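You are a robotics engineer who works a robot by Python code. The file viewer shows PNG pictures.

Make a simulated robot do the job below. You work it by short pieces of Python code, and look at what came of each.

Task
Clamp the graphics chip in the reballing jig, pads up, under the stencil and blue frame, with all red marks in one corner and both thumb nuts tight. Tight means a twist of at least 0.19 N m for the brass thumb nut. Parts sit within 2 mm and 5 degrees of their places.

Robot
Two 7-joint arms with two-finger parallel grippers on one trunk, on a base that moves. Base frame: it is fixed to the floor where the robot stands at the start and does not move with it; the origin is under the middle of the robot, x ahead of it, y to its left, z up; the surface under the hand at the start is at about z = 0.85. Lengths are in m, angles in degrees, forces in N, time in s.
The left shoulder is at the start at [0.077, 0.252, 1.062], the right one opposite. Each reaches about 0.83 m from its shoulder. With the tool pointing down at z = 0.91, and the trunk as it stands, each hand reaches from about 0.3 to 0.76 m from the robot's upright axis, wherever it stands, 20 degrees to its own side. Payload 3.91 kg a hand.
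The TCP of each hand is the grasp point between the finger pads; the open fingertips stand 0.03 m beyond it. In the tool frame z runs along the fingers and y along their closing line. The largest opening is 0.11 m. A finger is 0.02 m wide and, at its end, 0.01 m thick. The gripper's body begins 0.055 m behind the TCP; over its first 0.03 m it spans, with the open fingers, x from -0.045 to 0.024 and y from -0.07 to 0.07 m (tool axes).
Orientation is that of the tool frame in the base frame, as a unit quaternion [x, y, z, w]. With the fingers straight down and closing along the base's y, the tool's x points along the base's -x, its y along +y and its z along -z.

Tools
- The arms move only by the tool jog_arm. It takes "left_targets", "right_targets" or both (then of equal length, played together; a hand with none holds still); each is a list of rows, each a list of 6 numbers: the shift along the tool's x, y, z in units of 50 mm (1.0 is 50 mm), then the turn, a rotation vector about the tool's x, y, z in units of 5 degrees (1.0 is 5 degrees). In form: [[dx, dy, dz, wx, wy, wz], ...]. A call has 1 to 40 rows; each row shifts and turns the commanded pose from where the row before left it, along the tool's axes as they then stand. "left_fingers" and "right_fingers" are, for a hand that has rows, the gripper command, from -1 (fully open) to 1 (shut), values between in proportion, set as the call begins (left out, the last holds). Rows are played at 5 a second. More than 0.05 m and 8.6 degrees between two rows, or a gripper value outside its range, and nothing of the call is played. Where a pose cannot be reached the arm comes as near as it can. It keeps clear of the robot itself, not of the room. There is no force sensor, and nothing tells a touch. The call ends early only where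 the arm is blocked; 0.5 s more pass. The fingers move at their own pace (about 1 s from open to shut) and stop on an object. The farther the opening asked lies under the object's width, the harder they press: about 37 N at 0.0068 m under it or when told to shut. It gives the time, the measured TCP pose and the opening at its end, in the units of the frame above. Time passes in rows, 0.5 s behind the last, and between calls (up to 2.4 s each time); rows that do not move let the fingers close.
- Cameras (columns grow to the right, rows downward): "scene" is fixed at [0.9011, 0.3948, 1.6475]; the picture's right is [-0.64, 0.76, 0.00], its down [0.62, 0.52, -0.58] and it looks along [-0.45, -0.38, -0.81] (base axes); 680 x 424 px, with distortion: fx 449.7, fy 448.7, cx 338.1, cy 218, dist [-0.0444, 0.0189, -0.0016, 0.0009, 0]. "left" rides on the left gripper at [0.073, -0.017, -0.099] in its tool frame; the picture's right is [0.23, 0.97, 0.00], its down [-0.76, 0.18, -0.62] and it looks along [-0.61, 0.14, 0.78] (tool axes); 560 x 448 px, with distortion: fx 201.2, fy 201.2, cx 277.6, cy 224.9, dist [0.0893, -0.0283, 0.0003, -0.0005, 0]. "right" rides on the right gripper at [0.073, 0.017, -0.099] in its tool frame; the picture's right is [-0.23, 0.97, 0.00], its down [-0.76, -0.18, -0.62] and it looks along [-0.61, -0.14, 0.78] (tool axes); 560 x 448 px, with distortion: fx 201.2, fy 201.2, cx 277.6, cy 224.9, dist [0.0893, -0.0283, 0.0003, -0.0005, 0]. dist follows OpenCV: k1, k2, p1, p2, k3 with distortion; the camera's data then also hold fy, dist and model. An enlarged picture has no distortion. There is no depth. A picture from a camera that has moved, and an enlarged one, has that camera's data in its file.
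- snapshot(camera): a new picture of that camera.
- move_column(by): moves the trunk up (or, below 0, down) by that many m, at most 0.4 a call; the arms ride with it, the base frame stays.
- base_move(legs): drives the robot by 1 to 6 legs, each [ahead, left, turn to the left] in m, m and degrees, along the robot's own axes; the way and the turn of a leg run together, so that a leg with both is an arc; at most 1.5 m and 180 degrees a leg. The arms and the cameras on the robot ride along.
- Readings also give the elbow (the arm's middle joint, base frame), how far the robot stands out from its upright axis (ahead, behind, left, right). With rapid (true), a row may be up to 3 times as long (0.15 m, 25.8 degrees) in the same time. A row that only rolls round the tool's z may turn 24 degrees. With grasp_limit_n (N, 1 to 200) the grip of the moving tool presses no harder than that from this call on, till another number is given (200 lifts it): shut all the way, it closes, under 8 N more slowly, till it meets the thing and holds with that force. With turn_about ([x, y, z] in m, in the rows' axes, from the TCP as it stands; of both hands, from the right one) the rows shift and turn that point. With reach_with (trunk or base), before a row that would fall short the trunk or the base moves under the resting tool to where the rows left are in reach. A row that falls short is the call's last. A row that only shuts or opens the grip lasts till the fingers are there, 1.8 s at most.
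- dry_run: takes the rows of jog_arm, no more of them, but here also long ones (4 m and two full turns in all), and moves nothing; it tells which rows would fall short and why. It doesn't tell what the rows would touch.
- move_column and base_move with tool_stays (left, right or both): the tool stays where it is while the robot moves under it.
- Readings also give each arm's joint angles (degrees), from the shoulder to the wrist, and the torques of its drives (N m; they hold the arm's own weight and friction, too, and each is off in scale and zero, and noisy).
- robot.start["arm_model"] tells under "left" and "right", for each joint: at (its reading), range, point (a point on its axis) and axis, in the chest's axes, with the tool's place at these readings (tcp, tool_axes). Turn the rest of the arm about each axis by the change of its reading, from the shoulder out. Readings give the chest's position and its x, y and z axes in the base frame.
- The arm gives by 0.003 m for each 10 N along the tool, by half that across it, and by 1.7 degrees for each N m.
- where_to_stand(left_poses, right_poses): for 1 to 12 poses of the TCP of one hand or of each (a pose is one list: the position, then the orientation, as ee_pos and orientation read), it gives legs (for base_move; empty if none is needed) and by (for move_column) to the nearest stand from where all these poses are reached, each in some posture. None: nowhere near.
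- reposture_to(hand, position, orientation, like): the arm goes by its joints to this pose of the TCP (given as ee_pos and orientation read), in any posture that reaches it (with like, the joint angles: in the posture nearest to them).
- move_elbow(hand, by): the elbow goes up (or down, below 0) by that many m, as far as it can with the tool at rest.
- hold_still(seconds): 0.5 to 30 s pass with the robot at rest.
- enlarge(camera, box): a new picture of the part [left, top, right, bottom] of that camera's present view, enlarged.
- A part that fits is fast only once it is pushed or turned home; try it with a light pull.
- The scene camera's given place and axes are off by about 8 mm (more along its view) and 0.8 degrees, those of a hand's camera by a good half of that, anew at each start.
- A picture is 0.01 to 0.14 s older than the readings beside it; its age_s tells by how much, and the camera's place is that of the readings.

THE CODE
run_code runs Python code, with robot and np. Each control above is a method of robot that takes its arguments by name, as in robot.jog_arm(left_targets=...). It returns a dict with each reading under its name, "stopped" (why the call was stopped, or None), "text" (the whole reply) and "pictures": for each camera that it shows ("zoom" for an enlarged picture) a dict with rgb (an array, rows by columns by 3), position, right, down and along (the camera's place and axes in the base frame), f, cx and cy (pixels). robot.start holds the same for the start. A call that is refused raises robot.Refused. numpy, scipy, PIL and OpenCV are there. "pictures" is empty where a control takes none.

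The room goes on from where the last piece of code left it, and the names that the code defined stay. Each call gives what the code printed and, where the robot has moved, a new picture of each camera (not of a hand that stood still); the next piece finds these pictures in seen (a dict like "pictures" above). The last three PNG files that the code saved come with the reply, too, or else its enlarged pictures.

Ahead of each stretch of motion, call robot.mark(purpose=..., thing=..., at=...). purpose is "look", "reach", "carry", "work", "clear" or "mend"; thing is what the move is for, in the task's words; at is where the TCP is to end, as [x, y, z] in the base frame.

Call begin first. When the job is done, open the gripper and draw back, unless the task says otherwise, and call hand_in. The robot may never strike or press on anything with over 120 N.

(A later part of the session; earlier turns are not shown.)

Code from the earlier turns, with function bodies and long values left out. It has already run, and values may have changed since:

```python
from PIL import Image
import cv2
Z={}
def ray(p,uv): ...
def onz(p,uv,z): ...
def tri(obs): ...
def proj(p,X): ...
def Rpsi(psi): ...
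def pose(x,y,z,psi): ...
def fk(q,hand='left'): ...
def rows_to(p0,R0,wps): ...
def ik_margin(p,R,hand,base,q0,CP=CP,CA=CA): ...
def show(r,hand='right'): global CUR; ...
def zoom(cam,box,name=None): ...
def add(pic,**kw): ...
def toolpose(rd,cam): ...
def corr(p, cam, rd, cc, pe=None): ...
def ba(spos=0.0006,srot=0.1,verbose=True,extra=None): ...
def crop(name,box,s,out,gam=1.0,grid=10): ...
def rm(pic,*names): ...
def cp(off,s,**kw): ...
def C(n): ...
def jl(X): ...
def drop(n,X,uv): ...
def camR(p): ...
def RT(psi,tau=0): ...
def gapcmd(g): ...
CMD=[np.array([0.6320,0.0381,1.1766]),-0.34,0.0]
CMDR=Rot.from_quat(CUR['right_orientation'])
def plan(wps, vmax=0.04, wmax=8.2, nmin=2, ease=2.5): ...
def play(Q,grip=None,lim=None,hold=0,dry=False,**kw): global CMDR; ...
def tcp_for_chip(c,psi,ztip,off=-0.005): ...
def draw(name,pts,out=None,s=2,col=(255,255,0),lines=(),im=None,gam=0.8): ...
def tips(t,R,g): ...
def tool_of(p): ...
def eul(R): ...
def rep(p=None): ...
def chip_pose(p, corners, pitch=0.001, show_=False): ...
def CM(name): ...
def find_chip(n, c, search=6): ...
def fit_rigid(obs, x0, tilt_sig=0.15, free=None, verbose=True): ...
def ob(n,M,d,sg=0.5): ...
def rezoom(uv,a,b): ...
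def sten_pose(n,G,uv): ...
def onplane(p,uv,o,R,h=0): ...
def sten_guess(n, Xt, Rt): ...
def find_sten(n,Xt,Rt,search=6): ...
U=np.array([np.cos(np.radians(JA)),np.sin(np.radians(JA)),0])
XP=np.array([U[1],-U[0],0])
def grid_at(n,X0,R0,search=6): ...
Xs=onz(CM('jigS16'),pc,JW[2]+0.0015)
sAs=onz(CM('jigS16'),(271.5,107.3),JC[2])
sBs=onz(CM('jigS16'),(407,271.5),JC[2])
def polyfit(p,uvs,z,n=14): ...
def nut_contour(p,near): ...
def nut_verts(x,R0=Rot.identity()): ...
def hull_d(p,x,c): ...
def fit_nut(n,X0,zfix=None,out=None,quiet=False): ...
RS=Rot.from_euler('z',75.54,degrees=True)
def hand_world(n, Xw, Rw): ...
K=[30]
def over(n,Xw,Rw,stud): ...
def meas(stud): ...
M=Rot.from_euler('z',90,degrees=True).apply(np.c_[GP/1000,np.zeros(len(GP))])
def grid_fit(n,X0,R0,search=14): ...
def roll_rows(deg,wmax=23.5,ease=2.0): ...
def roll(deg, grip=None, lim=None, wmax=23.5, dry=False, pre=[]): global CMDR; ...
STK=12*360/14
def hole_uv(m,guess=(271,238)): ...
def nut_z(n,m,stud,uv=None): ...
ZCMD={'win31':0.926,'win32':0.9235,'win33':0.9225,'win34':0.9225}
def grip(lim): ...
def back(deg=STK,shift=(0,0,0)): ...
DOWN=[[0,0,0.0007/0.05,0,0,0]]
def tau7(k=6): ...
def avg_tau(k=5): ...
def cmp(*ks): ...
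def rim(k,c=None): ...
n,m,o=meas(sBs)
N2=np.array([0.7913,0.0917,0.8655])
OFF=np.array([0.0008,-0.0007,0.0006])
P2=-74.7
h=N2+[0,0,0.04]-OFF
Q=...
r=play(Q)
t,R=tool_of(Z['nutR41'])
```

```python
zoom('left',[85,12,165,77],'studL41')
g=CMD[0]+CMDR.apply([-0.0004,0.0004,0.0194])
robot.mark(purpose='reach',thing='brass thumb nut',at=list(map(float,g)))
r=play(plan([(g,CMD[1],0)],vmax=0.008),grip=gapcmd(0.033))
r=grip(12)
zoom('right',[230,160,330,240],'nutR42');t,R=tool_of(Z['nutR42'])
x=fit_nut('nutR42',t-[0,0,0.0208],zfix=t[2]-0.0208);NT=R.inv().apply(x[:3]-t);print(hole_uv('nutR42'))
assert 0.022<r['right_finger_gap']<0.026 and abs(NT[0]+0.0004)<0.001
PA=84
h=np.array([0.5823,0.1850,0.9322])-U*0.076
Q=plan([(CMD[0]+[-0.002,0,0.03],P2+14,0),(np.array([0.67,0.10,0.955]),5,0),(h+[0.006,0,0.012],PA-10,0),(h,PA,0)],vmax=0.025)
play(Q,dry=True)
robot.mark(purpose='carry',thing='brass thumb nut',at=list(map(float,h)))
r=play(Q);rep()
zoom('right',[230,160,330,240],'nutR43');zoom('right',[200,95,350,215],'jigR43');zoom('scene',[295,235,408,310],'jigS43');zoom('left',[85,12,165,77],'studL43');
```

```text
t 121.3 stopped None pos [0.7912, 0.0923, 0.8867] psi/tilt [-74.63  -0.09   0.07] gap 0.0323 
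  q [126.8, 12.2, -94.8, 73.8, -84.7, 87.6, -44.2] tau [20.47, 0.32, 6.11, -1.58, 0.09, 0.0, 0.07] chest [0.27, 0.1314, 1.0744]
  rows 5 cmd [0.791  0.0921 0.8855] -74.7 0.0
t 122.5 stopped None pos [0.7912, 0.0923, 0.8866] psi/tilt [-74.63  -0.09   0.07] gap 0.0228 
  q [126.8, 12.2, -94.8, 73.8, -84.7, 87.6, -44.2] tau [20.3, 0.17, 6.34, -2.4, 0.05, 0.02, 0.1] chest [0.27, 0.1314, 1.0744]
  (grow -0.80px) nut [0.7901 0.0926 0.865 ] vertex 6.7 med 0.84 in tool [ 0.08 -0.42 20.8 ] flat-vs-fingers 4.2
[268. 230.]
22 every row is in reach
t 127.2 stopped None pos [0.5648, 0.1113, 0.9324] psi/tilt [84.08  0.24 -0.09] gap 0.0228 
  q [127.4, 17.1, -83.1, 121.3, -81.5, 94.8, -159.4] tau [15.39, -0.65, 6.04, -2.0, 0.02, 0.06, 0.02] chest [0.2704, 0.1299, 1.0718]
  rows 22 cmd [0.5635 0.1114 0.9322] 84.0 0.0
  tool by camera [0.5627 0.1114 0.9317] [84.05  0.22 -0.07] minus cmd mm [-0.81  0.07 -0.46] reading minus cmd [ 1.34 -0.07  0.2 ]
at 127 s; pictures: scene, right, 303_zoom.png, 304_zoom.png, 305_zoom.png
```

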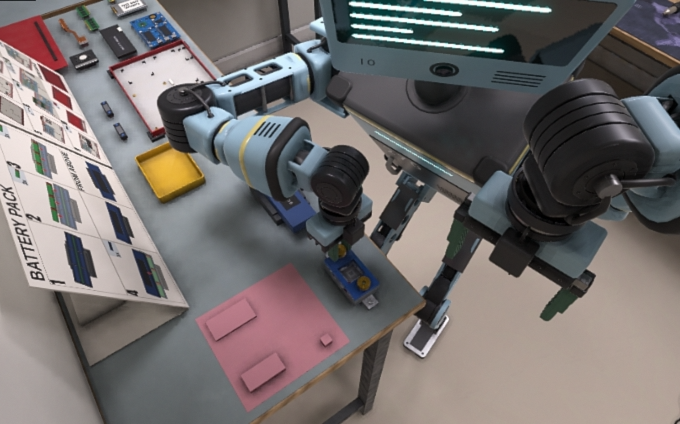

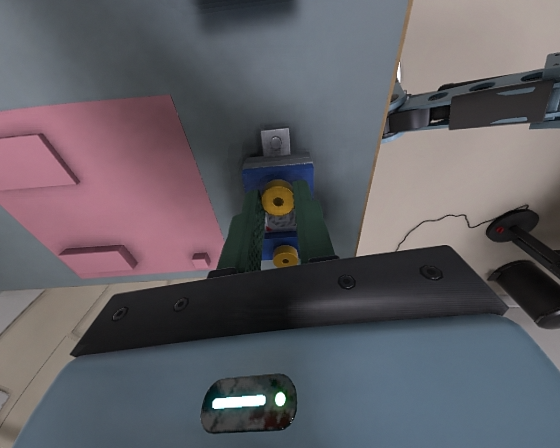

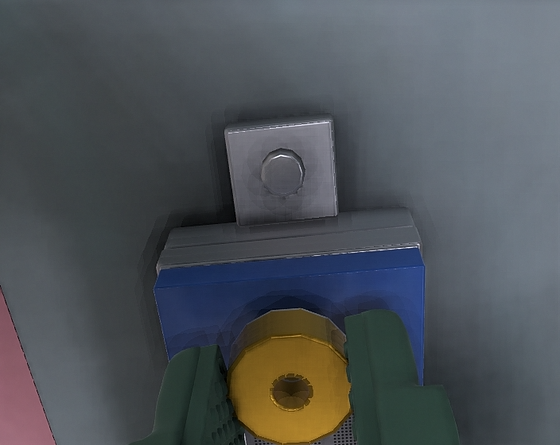

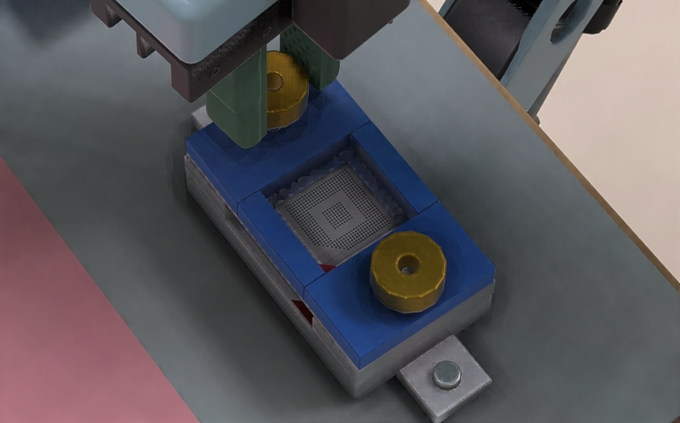

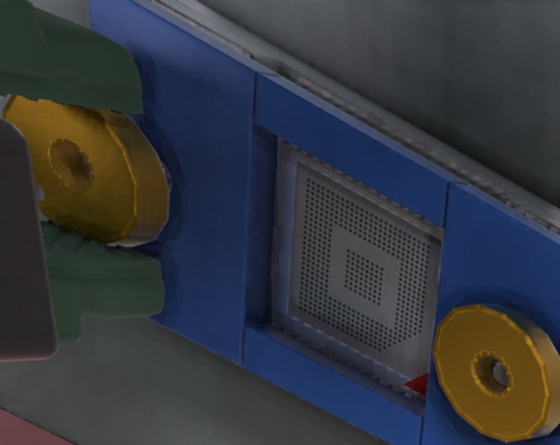

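```python
Image.fromarray(np.hstack([crop('jigS43',[250,50,320,120],8,None,0.6),crop('studL43',[30,120,110,200],7,None,0.55),crop('studL41',[70,130,150,210],7,None,0.6)])).save('a.png')
zoom('right',[235,150,325,222],'jigR43b');crop('jigR43b',[0,20,560,445],2,'b.png',0.6,20);
zoom('right',[235,205,325,277],'jigR43c');crop('jigR43c',[100,20,460,445],2,'c.png',0.7,20);
```

```text
at 127 s; pictures: a.png, b.png, c.png
```

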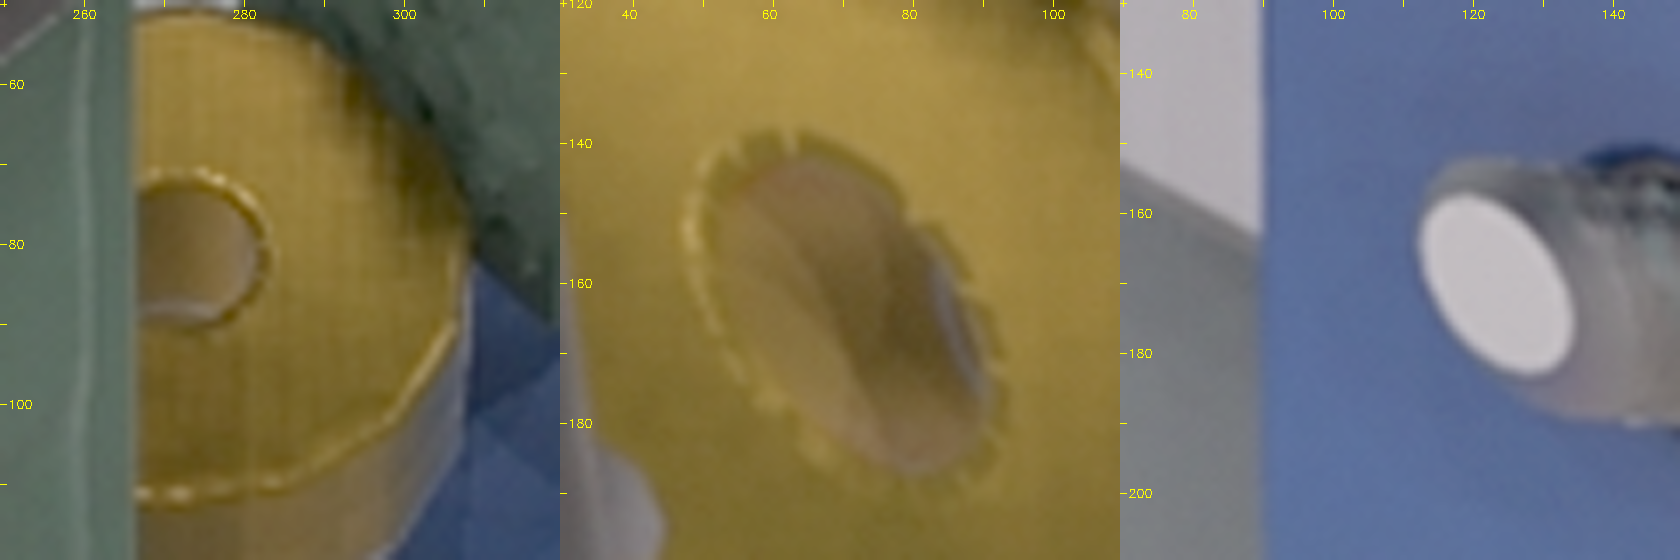

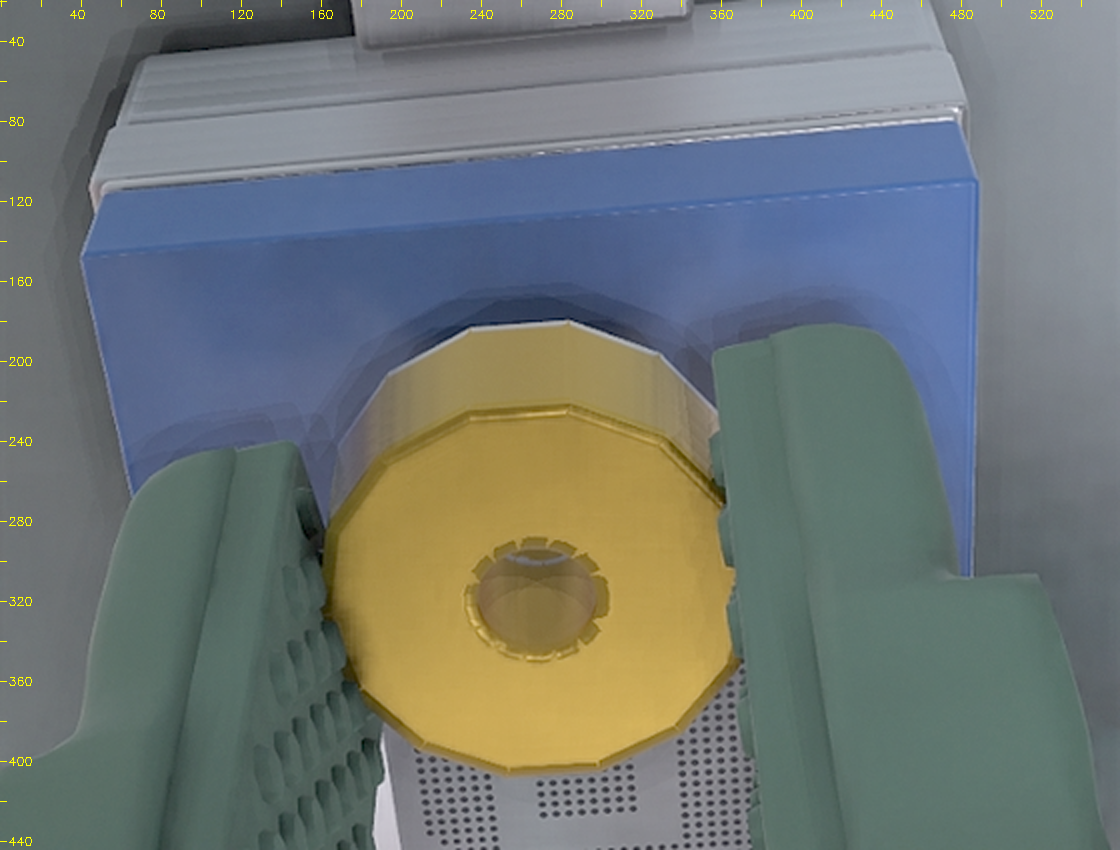

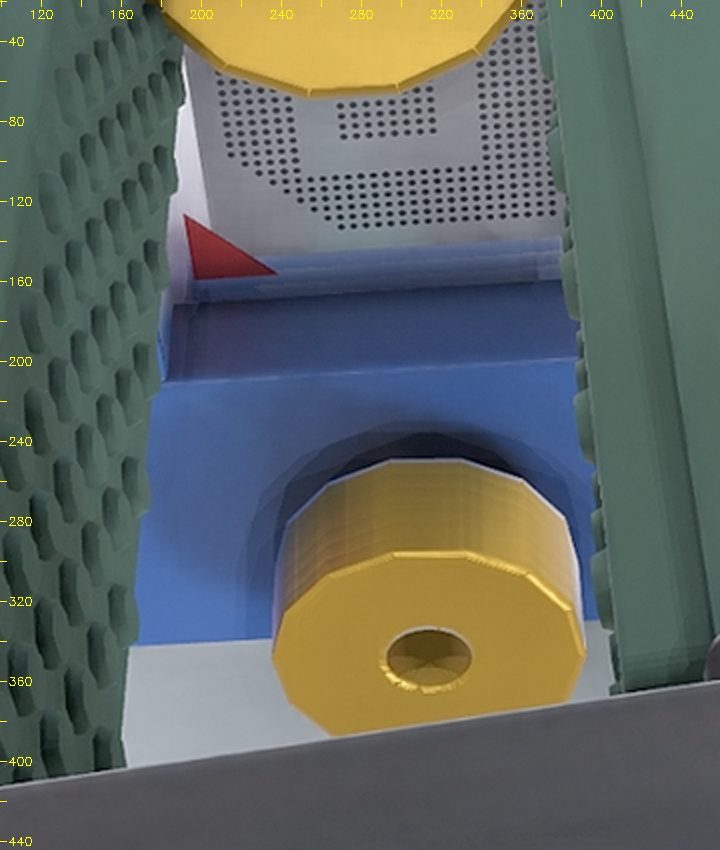

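```python
sA2,e=tri([(CM('jigS41'),(271.5,107.3)),(CM('studL41'),(123.3,170))]);nb,e2=tri([(CM('jigS43'),(272,81)),(CM('studL43'),(70.7,164.5))])
print('scene+left',RS.inv().apply(nb-sA2)*1000,e,e2)
t,R=tool_of(Z['jigR43c']);X0=t+U*0.038+R.apply([-0.0004,-0.0005,0]);X0[2]=t[2]-0.021-0.0183-0.0185
Xw,Rw,q=grid_fit('jigR43c',X0,RS);print(q,over('jigR43c',Xw,Rw,sAs))
pw=hand_world('jigR43b',Xw,Rw);Xn,e=tri([(pw,(268,319.5)),(CM('jigS43'),(272,81))]);print('hand+scene',RS.inv().apply(Xn-sAs)*1000,e)
im=crop('jigR43c',[180,20,400,160],4,None,1,0)
for uv in proj(CM('jigR43c'),Xw+Rw.apply(M)): cv2.circle(im,tuple(np.round((uv-[180,20]+0.5)*4-0.5).astype(int)),1,(255,0,0),-1)
Image.fromarray(im).save('a.png')
```

```text
scene+left [ 0.2291  0.08   17.2892] [np.float64(0.2), np.float64(0.2)] [np.float64(0.1), np.float64(0.1)]
(279, 0.05) (array([ 0.4757, -0.1088, 17.4038]), np.float64(83.65551663581734))
hand+scene [ 0.1285 -0.0001 17.273 ] [np.float64(0.1), np.float64(0.1)]
at 127 s; pictures: a.png
```

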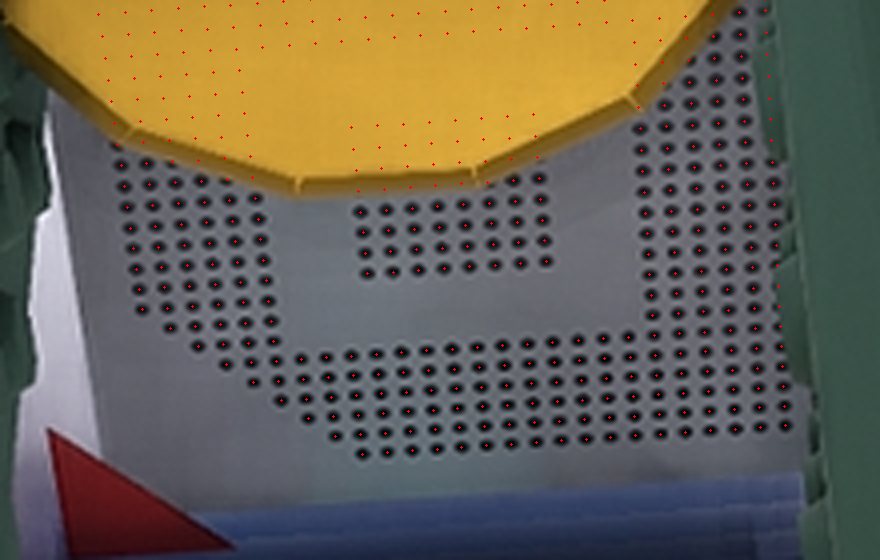

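```python
g=CMD[0]-U*0.0002+[0,0,-0.009]
robot.mark(purpose='carry',thing='brass thumb nut',at=list(map(float,g)))
r=play(plan([(g,CMD[1],0)],vmax=0.0025))
def measA(zg):
    K[0]+=1;n=f'win{K[0]}';m=f'nut{K[0]}'
    p=robot.snapshot(camera='right')['pictures']['right'];t,R=tool_of(p)
    X0=t+U*0.038+R.apply([-0.0004,-0.0005,0]);X0[2]=t[2]-0.021-0.0185-zg/1000
    c=proj(p,X0)[0];zoom('right',[int(c[0]-47),int(c[1]-37),int(c[0]+47),int(c[1]+37)],n)
    Xw,Rw,q=grid_fit(n,X0,RS);o,ps=over(n,Xw,Rw,sAs)
    zoom('right',[230,160,330,240],m);pw=hand_world(m,Xw,Rw);uv=hole_uv(m)
    a,d=ray(pw,uv);k=((sAs-a)[:2]@d[:2])/(d[:2]@d[:2]);X=a+k*d
    print('  grid',q,'| grip point over the stud top',o.round(2),'psi',round(ps,2),'| bore',uv,'nut top',(RS.inv().apply(X-sAs)*1000).round(2))
    return n,m,o,(X[2]-sAs[2])*1000
n,m,o,zz=measA(9.4);cmp('nutR43',m)
```

```text
t 128.7 stopped None pos [0.5648, 0.1116, 0.9245] psi/tilt [84.    0.24 -0.09] gap 0.0228 
  q [126.7, 17.2, -83.8, 121.5, -82.6, 94.4, -159.3] tau [13.82, 0.52, 5.5, -1.9, 0.1, 0.0, 0.04] chest [0.2703, 0.1299, 1.0718]
  rows 7 cmd [0.5634 0.1112 0.9232] 84.0 0.0
  grid (378, 0.05) | grip point over the stud top [ 0.5  -0.03  9.73] psi 84.04 | bore [269. 226.] nut top [-0.01 -0.06  8.35]
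at 129 s; pictures: scene, right, a.png
```

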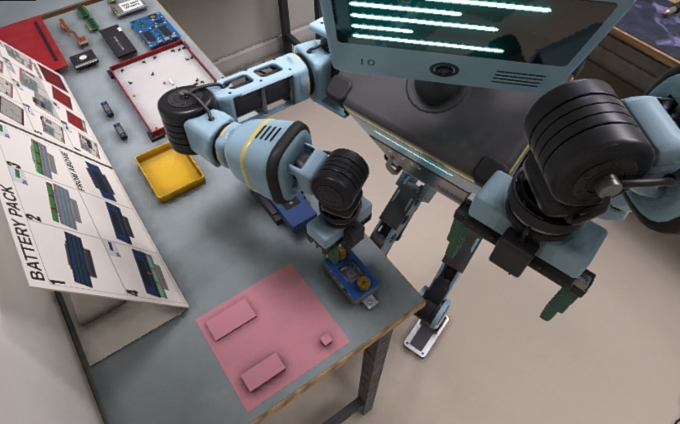

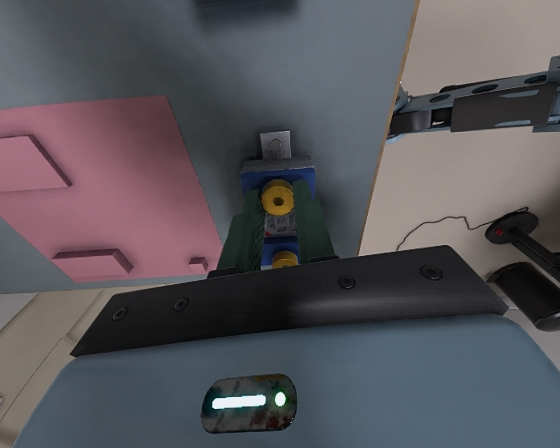

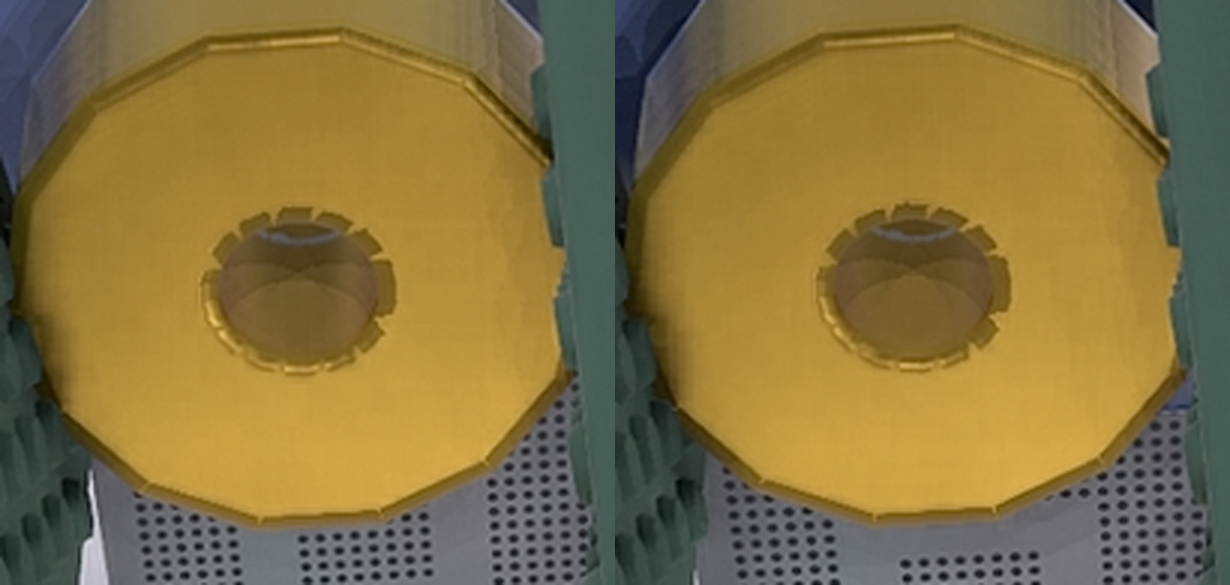

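```python
roll(STK,dry=True)
robot.mark(purpose='work',thing='brass thumb nut',at=list(map(float,CMD[0])))
r=roll(STK);n,m1,o,zz=measA(8.2)
r=back(shift=-U*0.0002);n,m,o,zz=measA(8.4);cmp(m1,m)
```

```text
16 every row is in reach
t 132.4 stopped None pos [0.5641, 0.1102, 0.9217] psi/tilt [135.59  -0.17   0.19] gap 0.0228 
  q [147.5, 16.1, -103.6, 121.7, -71.8, 72.6, 144.2] tau [14.66, 1.95, 6.41, -4.0, 0.25, 0.19, 0.03] chest [0.2713, 0.1305, 1.0724]
  rows 16 cmd [0.5634 0.1112 0.9232] -224.57
  grid (101, 0.07) | grip point over the stud top [0.21 0.13 6.41] psi 135.79 | bore [269. 237.] nut top [ 0.09 -0.09  7.22]
t 136.8 stopped None pos [0.5629, 0.1109, 0.9231] psi/tilt [84.    0.08 -0.09] gap 0.0329 
  q [126.6, 17.3, -84.4, 121.7, -83.0, 93.8, -159.3] tau [15.02, -0.31, 6.25, -1.98, 0.08, 0.05, 0.02] chest [0.2713, 0.1303, 1.0729]
  rows 18 cmd [0.5634 0.111  0.9232] 84.0
  grid (393, 0.05) | grip point over the stud top [0.46 0.31 7.72] psi 84.1 | bore [266. 233.] nut top [-0.01 -0.08  7.9 ]
at 137 s; pictures: scene, right, a.png
```

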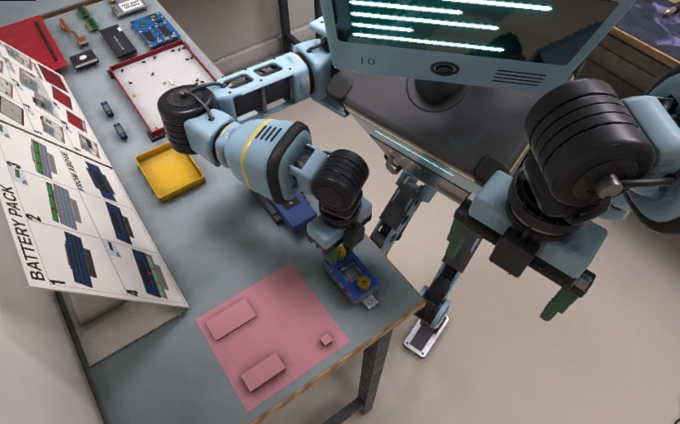

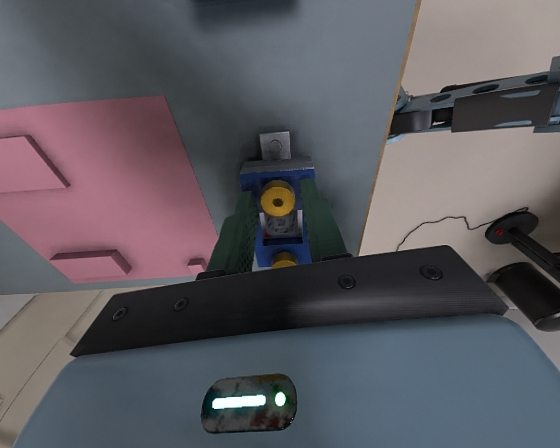

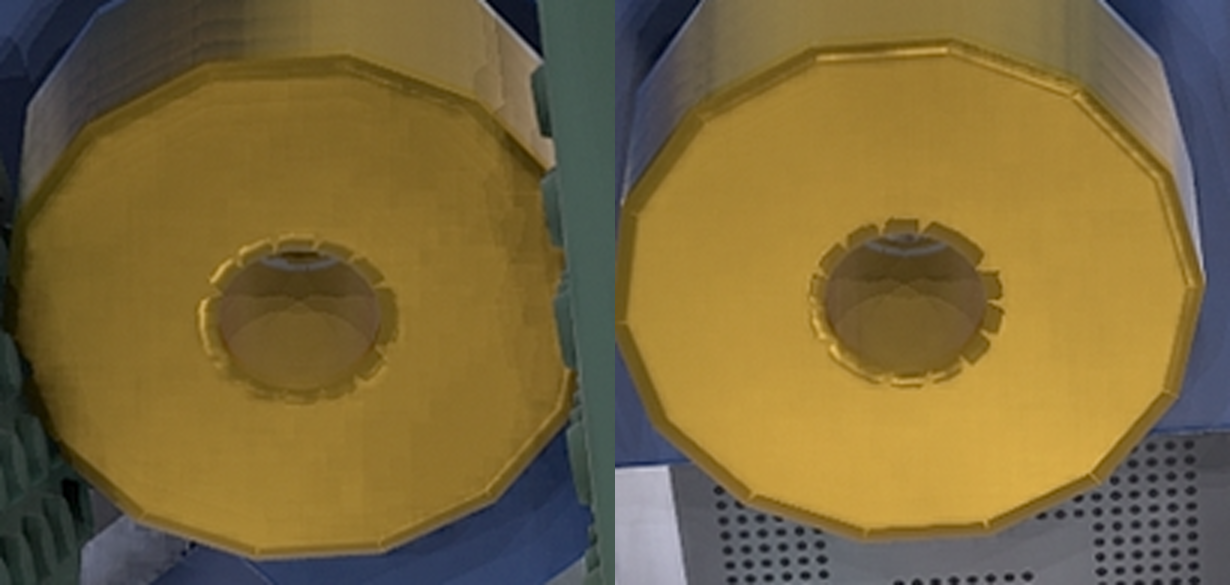

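```python
ms=[]
for i in range(3):
    robot.mark(purpose='work',thing='brass thumb nut',at=list(map(float,CMD[0]-[0,0,0.0007])))
    grip(12);r=roll(STK,pre=DOWN)
    tq=r['right_joint torques'][6]
    if tq>0.2: print('torque up',tq);break
    r=back(shift=(-U*0.0002+XP*0.0001) if i==0 else (0,0,0));n,m,o,zz=measA(7.0-0.75*i);ms.append(m)
    if zz>7.9-0.45*(i+1): print('not advancing');break
cmp(*ms)
```

```text
t 138.1 stopped None pos [0.5632, 0.1109, 0.9231] psi/tilt [84.08  0.15 -0.17] gap 0.0235 
  q [126.6, 17.3, -84.4, 121.7, -83.0, 93.8, -159.4] tau [15.24, 0.06, 6.4, -1.92, 0.14, 0.03, -0.03] chest [0.2713, 0.1303, 1.0729]
t 141.9 stopped None pos [0.5634, 0.1102, 0.9221] psi/tilt [135.44   0.     0.  ] gap 0.0227 
  q [146.9, 16.2, -102.8, 121.8, -72.3, 73.4, 144.7] tau [14.42, 1.45, 5.55, -3.86, 0.18, -0.06, 0.17] chest [0.2714, 0.1305, 1.0714]
  rows 17 cmd [0.5634 0.111  0.9225] -224.57
t 146.1 stopped None pos [0.563, 0.1101, 0.9223] psi/tilt [84.25  0.08 -0.08] gap 0.0326 
  q [126.1, 17.5, -84.4, 121.9, -83.3, 93.8, -159.5] tau [15.62, -0.52, 6.24, -2.36, 0.02, 0.17, 0.03] chest [0.2709, 0.1302, 1.0743]
  rows 18 cmd [0.5634 0.1108 0.9225] 84.0
  grid (399, 0.05) | grip point over the stud top [0.04 0.53 6.25] psi 83.01 | bore [266. 238.] nut top [0.01 0.1  6.89]
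t 147.3 stopped None pos [0.5634, 0.1104, 0.9226] psi/tilt [84.   -0.01 -0.16] gap 0.0232 
  q [126.2, 17.4, -84.4, 121.8, -83.3, 93.8, -159.4] tau [14.63, -0.2, 6.19, -2.4, 0.07, 0.07, 0.06] chest [0.2707, 0.1302, 1.0742]
t 151.1 stopped None pos [0.5643, 0.1115, 0.921] psi/tilt [135.33   0.42  -0.17] gap 0.0229 
  q [147.2, 16.2, -102.5, 121.8, -72.2, 73.9, 145.0] tau [15.43, 0.02, 6.85, -3.61, 0.33, -0.53, 0.06] chest [0.2715, 0.1297, 1.0692]
  rows 17 cmd [0.5634 0.1108 0.9218] -224.57
t 155.4 stopped None pos [0.5629, 0.1102, 0.9215] psi/tilt [84.09  0.01  0.16] gap 0.0329 
  q [127.0, 17.6, -84.7, 121.7, -82.5, 93.3, -159.6] tau [15.2, 0.39, 6.49, -2.22, 0.05, -0.01, 0.0] chest [0.2715, 0.1311, 1.072]
  rows 18 cmd [0.5634 0.1108 0.9218] 84.0
  grid (411, 0.05) | grip point over the stud top [-0.26  0.41  6.26] psi 84.01 | bore [266. 237.] nut top [-0.   -0.05  6.22]
t 156.3 stopped None pos [0.5634, 0.1102, 0.9215] psi/tilt [84.16  0.24 -0.09] gap 0.0236 
  q [127.1, 17.4, -84.8, 121.7, -82.7, 93.4, -159.5] tau [14.72, 0.2, 6.21, -1.86, 0.21, -0.02, 0.05] chest [0.2714, 0.131, 1.072]
t 160.1 stopped None pos [0.5647, 0.1101, 0.9196] psi/tilt [135.44   0.06  -0.15] gap 0.0228 
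  q [146.3, 16.5, -101.9, 122.0, -72.9, 74.4, 145.1] tau [14.34, 0.9, 5.52, -3.21, 0.08, 0.14, 0.11] chest [0.2708, 0.1304, 1.0691]
  rows 17 cmd [0.5634 0.1108 0.9211] -224.57
t 164.3 stopped None pos [0.5648, 0.1102, 0.92] psi/tilt [84.16 -0.16  0.01] gap 0.0329 
  q [126.5, 17.4, -83.5, 121.8, -82.8, 94.4, -159.4] tau [15.04, -0.81, 5.92, -1.91, -0.02, 0.0, 0.06] chest [0.2712, 0.131, 1.069]
  rows 18 cmd [0.5634 0.1108 0.9211] 84.0
  grid (426, 0.05) | grip point over the stud top [-0.33 -0.28  5.83] psi 83.6 | bore [271. 236.] nut top [-0.01 -0.11  5.54]
at 164 s; pictures: scene, a.png
```

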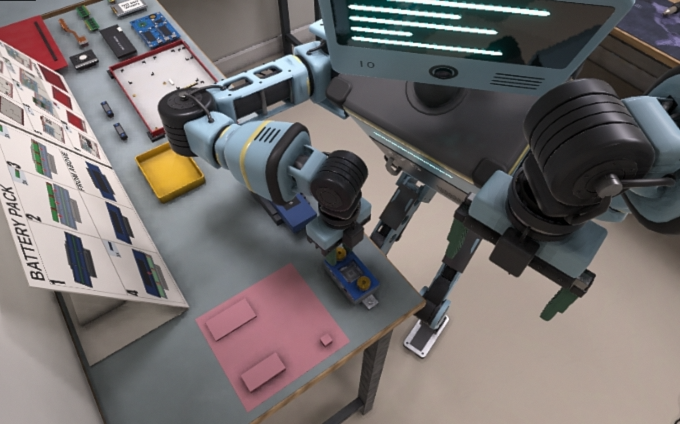

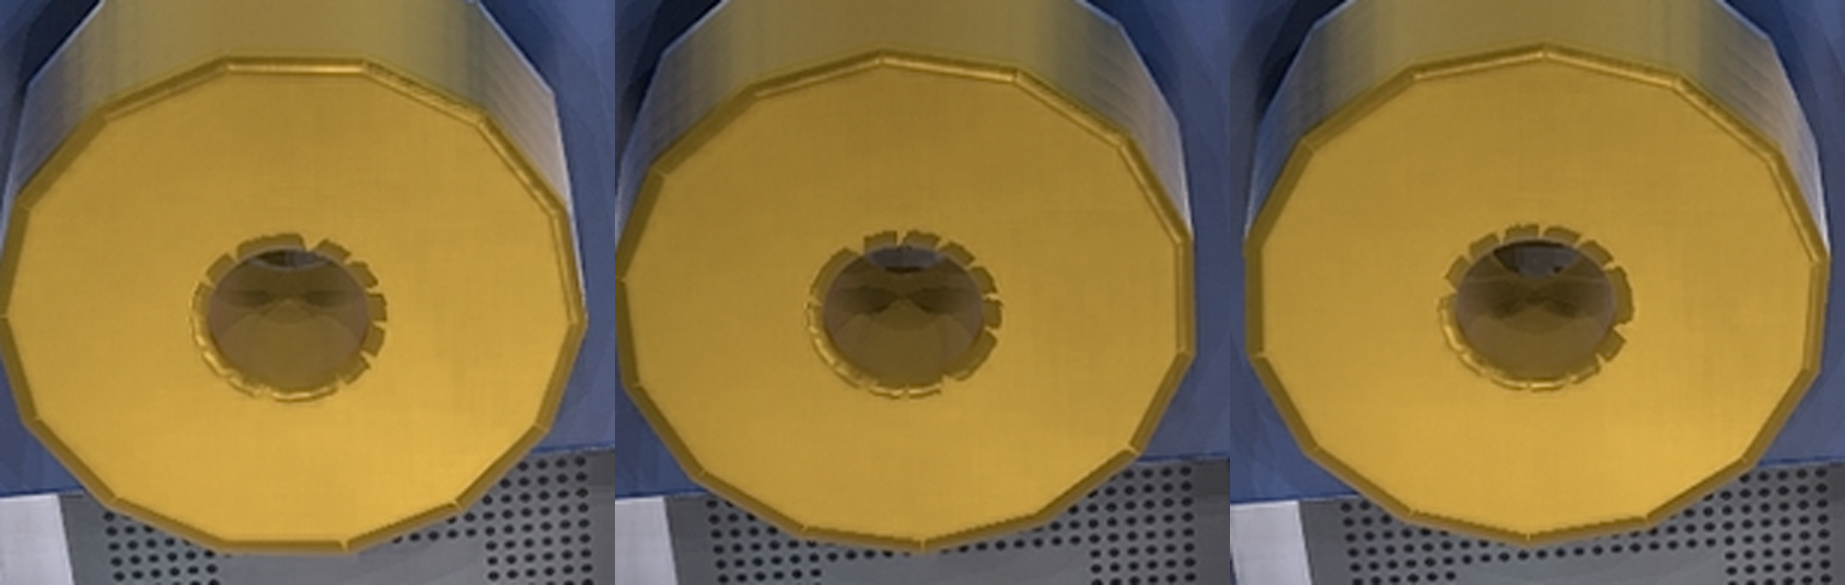

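```python
robot.mark(purpose='work',thing='brass thumb nut',at=list(map(float,CMD[0]-[0,0,0.0005])))
grip(35);zoom('right',[230,160,330,240],'u0')
r=roll(240,pre=[[0,0,0.0005/0.05,0,0,0]]);zoom('right',[230,160,330,240],'u1');cmp('u0','u1')
```

```text
t 164.8 stopped None pos [0.5648, 0.1103, 0.9198] psi/tilt [84.16 -0.16  0.01] gap 0.0223 
  q [126.5, 17.4, -83.6, 121.8, -82.8, 94.4, -159.5] tau [15.26, 0.14, 6.27, -2.44, 0.19, 0.04, 0.16] chest [0.2713, 0.131, 1.069]
t 168.0 stopped None pos [0.5648, 0.11, 0.9192] psi/tilt [-155.63   -0.14    0.09] gap 0.0223 
  q [138.3, 17.4, -96.4, 121.7, -77.3, 80.8, 78.0] tau [15.15, 0.81, 6.16, -2.72, 0.27, 0.0, 0.21] chest [0.2698, 0.1309, 1.0764]
  rows 14 cmd [0.5634 0.1108 0.9206] -156.0
at 168 s; pictures: scene, right, a.png
```

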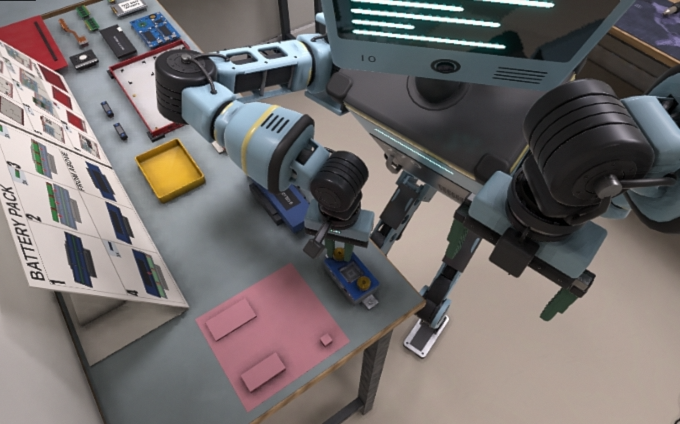

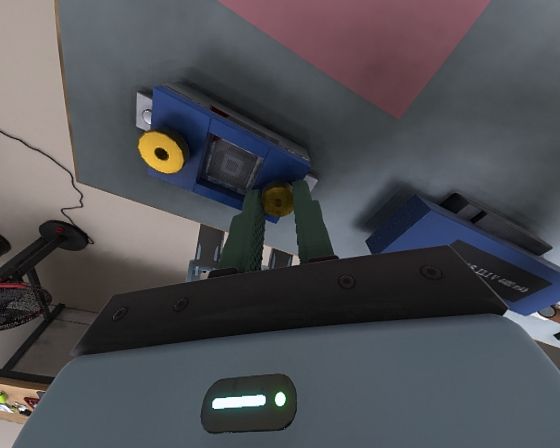

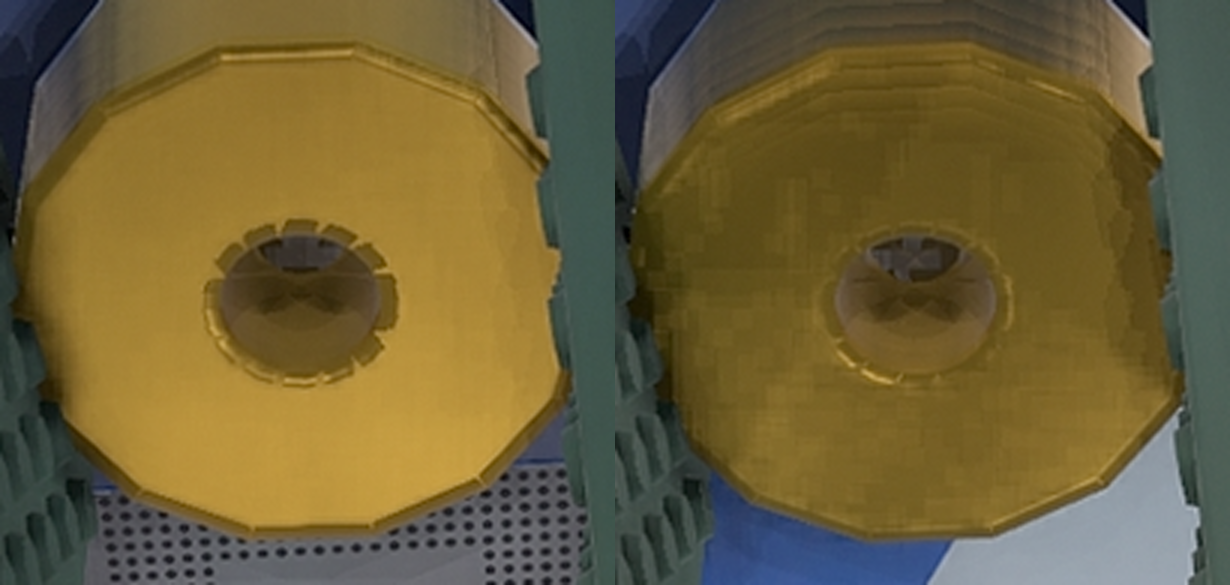

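```python
r=roll(55,wmax=19);zoom('right',[230,160,330,240],'u2');cmp('u0','u1','u2')
```

```text
t 169.3 stopped None pos [0.5646, 0.1102, 0.9191] psi/tilt [149.62  -0.17  -0.19] gap 0.0223 
  q [142.0, 16.9, -100.0, 121.9, -75.5, 76.7, 132.0] tau [14.92, 0.58, 5.71, -3.22, 0.31, -0.01, 0.31] chest [0.2705, 0.1309, 1.0764]
  rows 5 cmd [0.5634 0.1108 0.9206] -211.0
at 169 s; pictures: scene, right, a.png
```

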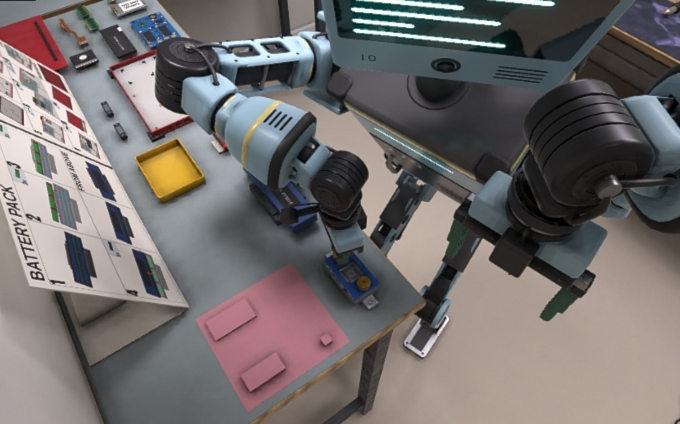

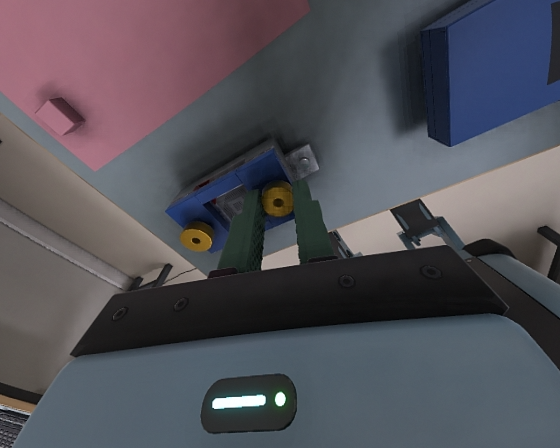

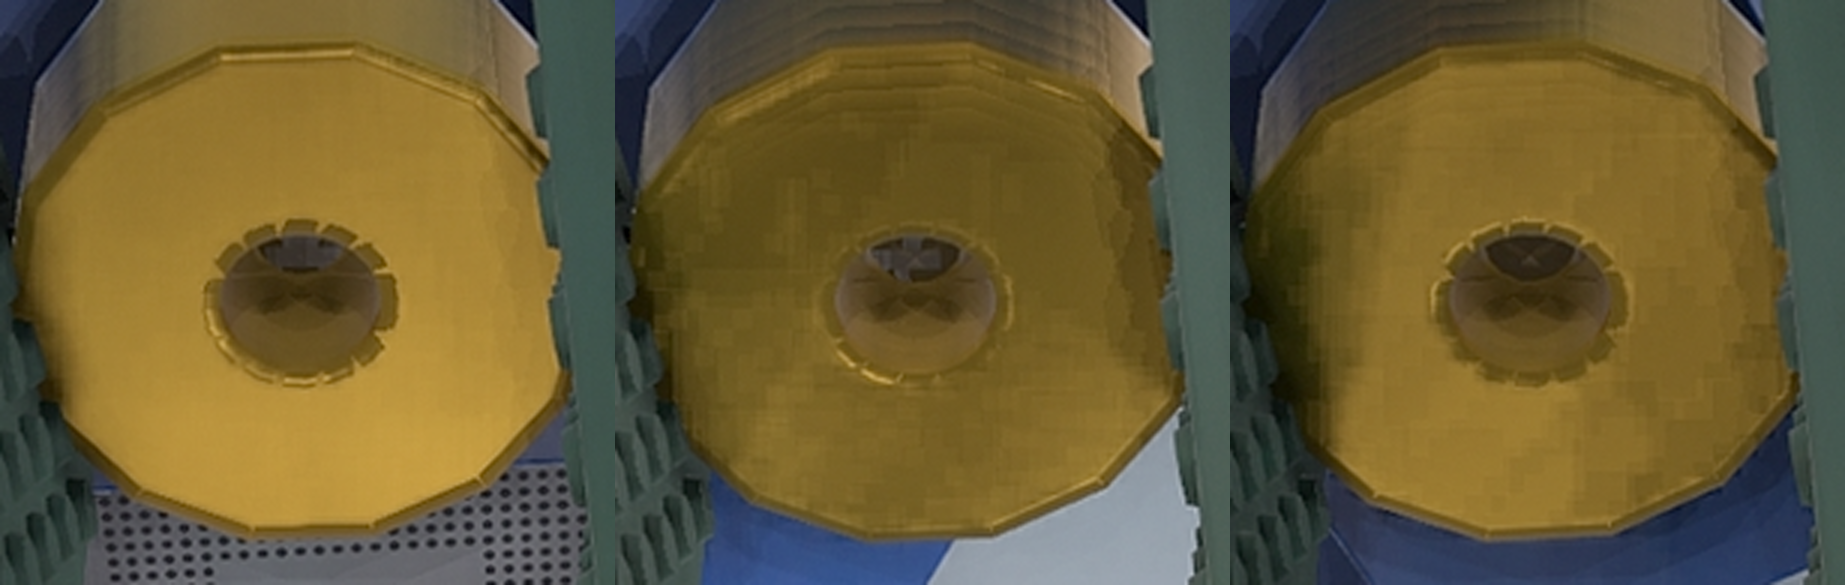

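```python
r=roll(30,wmax=15);zoom('right',[230,160,330,240],'u3');cmp('u1','u2','u3')
```

```text
t 170.0 stopped None pos [0.5647, 0.1103, 0.9191] psi/tilt [119.74  -0.21  -0.14] gap 0.0223 
  q [144.9, 16.4, -102.6, 121.9, -74.0, 73.7, 160.9] tau [14.66, 0.97, 5.55, -3.7, 0.24, 0.12, 0.36] chest [0.2704, 0.1309, 1.0764]
  rows 2 cmd [0.5634 0.1108 0.9206] -241.0
at 170 s; pictures: scene, right, a.png
```

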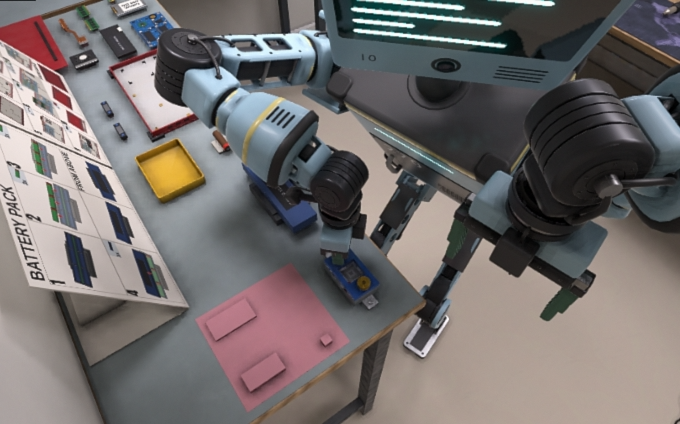

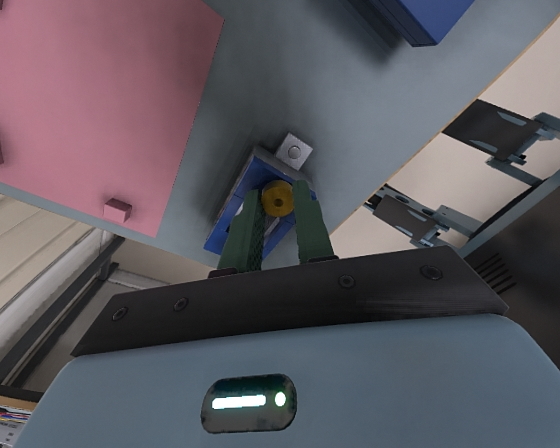

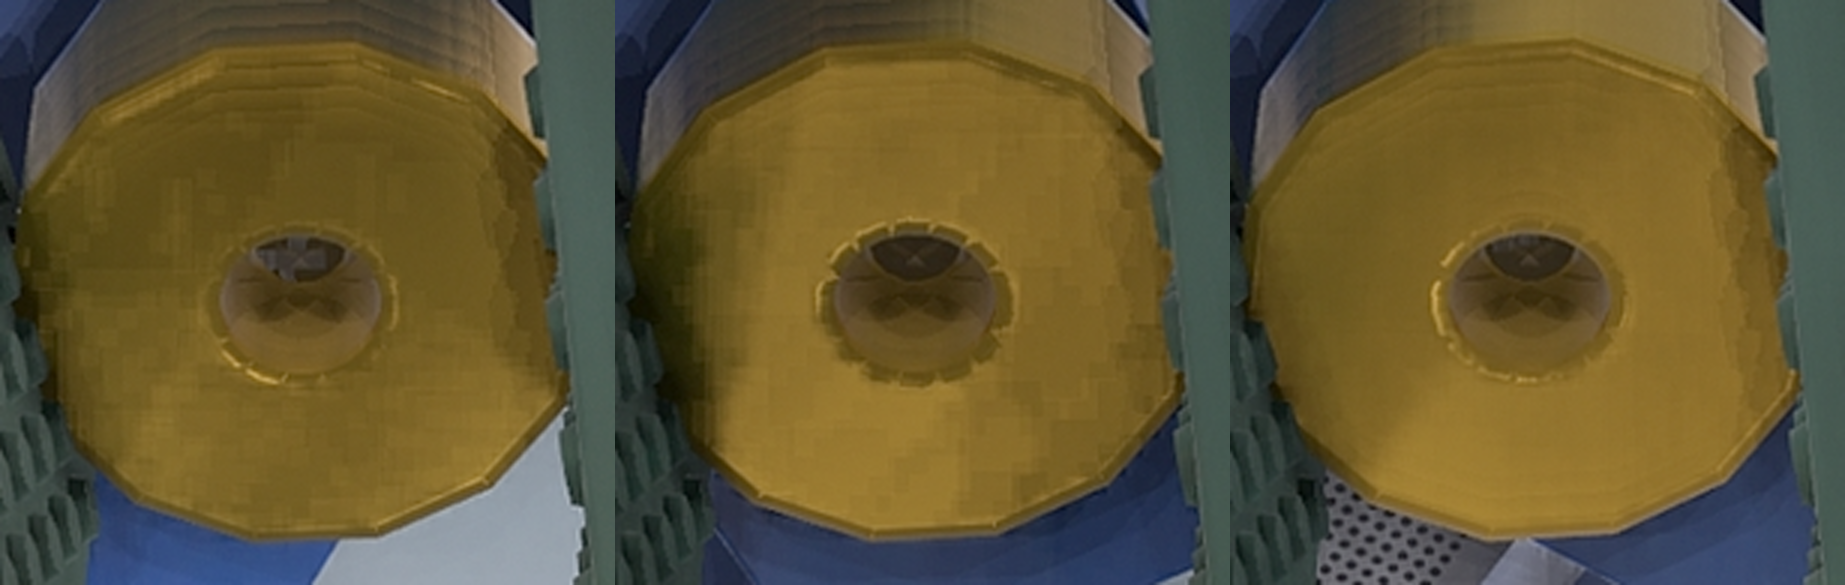

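```python
h=CMD[0]+[-0.005,-0.07,0.14]
robot.mark(purpose='clear',thing='brass thumb nut',at=list(map(float,h)))
r=robot.jog_arm(right_targets=[[0]*6],right_fingers=gapcmd(0.04));show(r)
assert r['right_finger_gap']>0.034
Q=plan([(CMD[0]+[0,0,0.04],CMD[1]+6,0),(h,CMD[1]+35,0)],vmax=0.03)
play(Q,dry=True)
r=play(Q,grip=-1,lim=200)
zoom('scene',[295,235,408,310],'jigSF');zoom('left',[90,8,195,92],'jigLF')
Xf,Rf,q=grid_fit('jigSF',Xs,RS,4);print(q,'stencil vs studs',RS.inv().apply(onz(CM('jigSF'),proj(CM('jigSF'),Xf)[0],Xs[2])-(sAs+sBs)/2)*1000,Rf.as_euler('ZYX',degrees=True))
crop('jigSF',[170,40,520,423],2.5,'a.png',0.9,20);crop('jigLF',[0,0,560,445],2,'b.png',0.7,20);
```

```text
t 170.6 stopped None pos [0.5639, 0.1098, 0.9208] psi/tilt [119.07  -0.16  -0.04] gap 0.0404 
  q [144.9, 16.4, -102.7, 121.9, -73.9, 73.7, 161.5] tau [14.69, 0.87, 5.5, -3.53, 0.11, 0.06, 0.09] chest [0.2705, 0.1308, 1.0764]
8 every row is in reach
t 172.6 stopped None pos [0.5584, 0.039, 1.0613] psi/tilt [154.23   0.06  -0.25] gap 0.1104 
  q [151.0, 30.9, -84.5, 121.5, -58.1, 93.6, 118.5] tau [13.74, -0.79, 5.36, -5.2, 0.02, 0.06, 0.1] chest [0.2705, 0.1308, 1.0764]
  rows 8 cmd [0.5584 0.0408 1.0606] -206.0 0.0
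(505, 0.08) stencil vs studs [  0.2572  -0.1128 -18.5   ] [75.4492  0.0074 -0.0031]
at 173 s; pictures: scene, right, a.png, b.png
```

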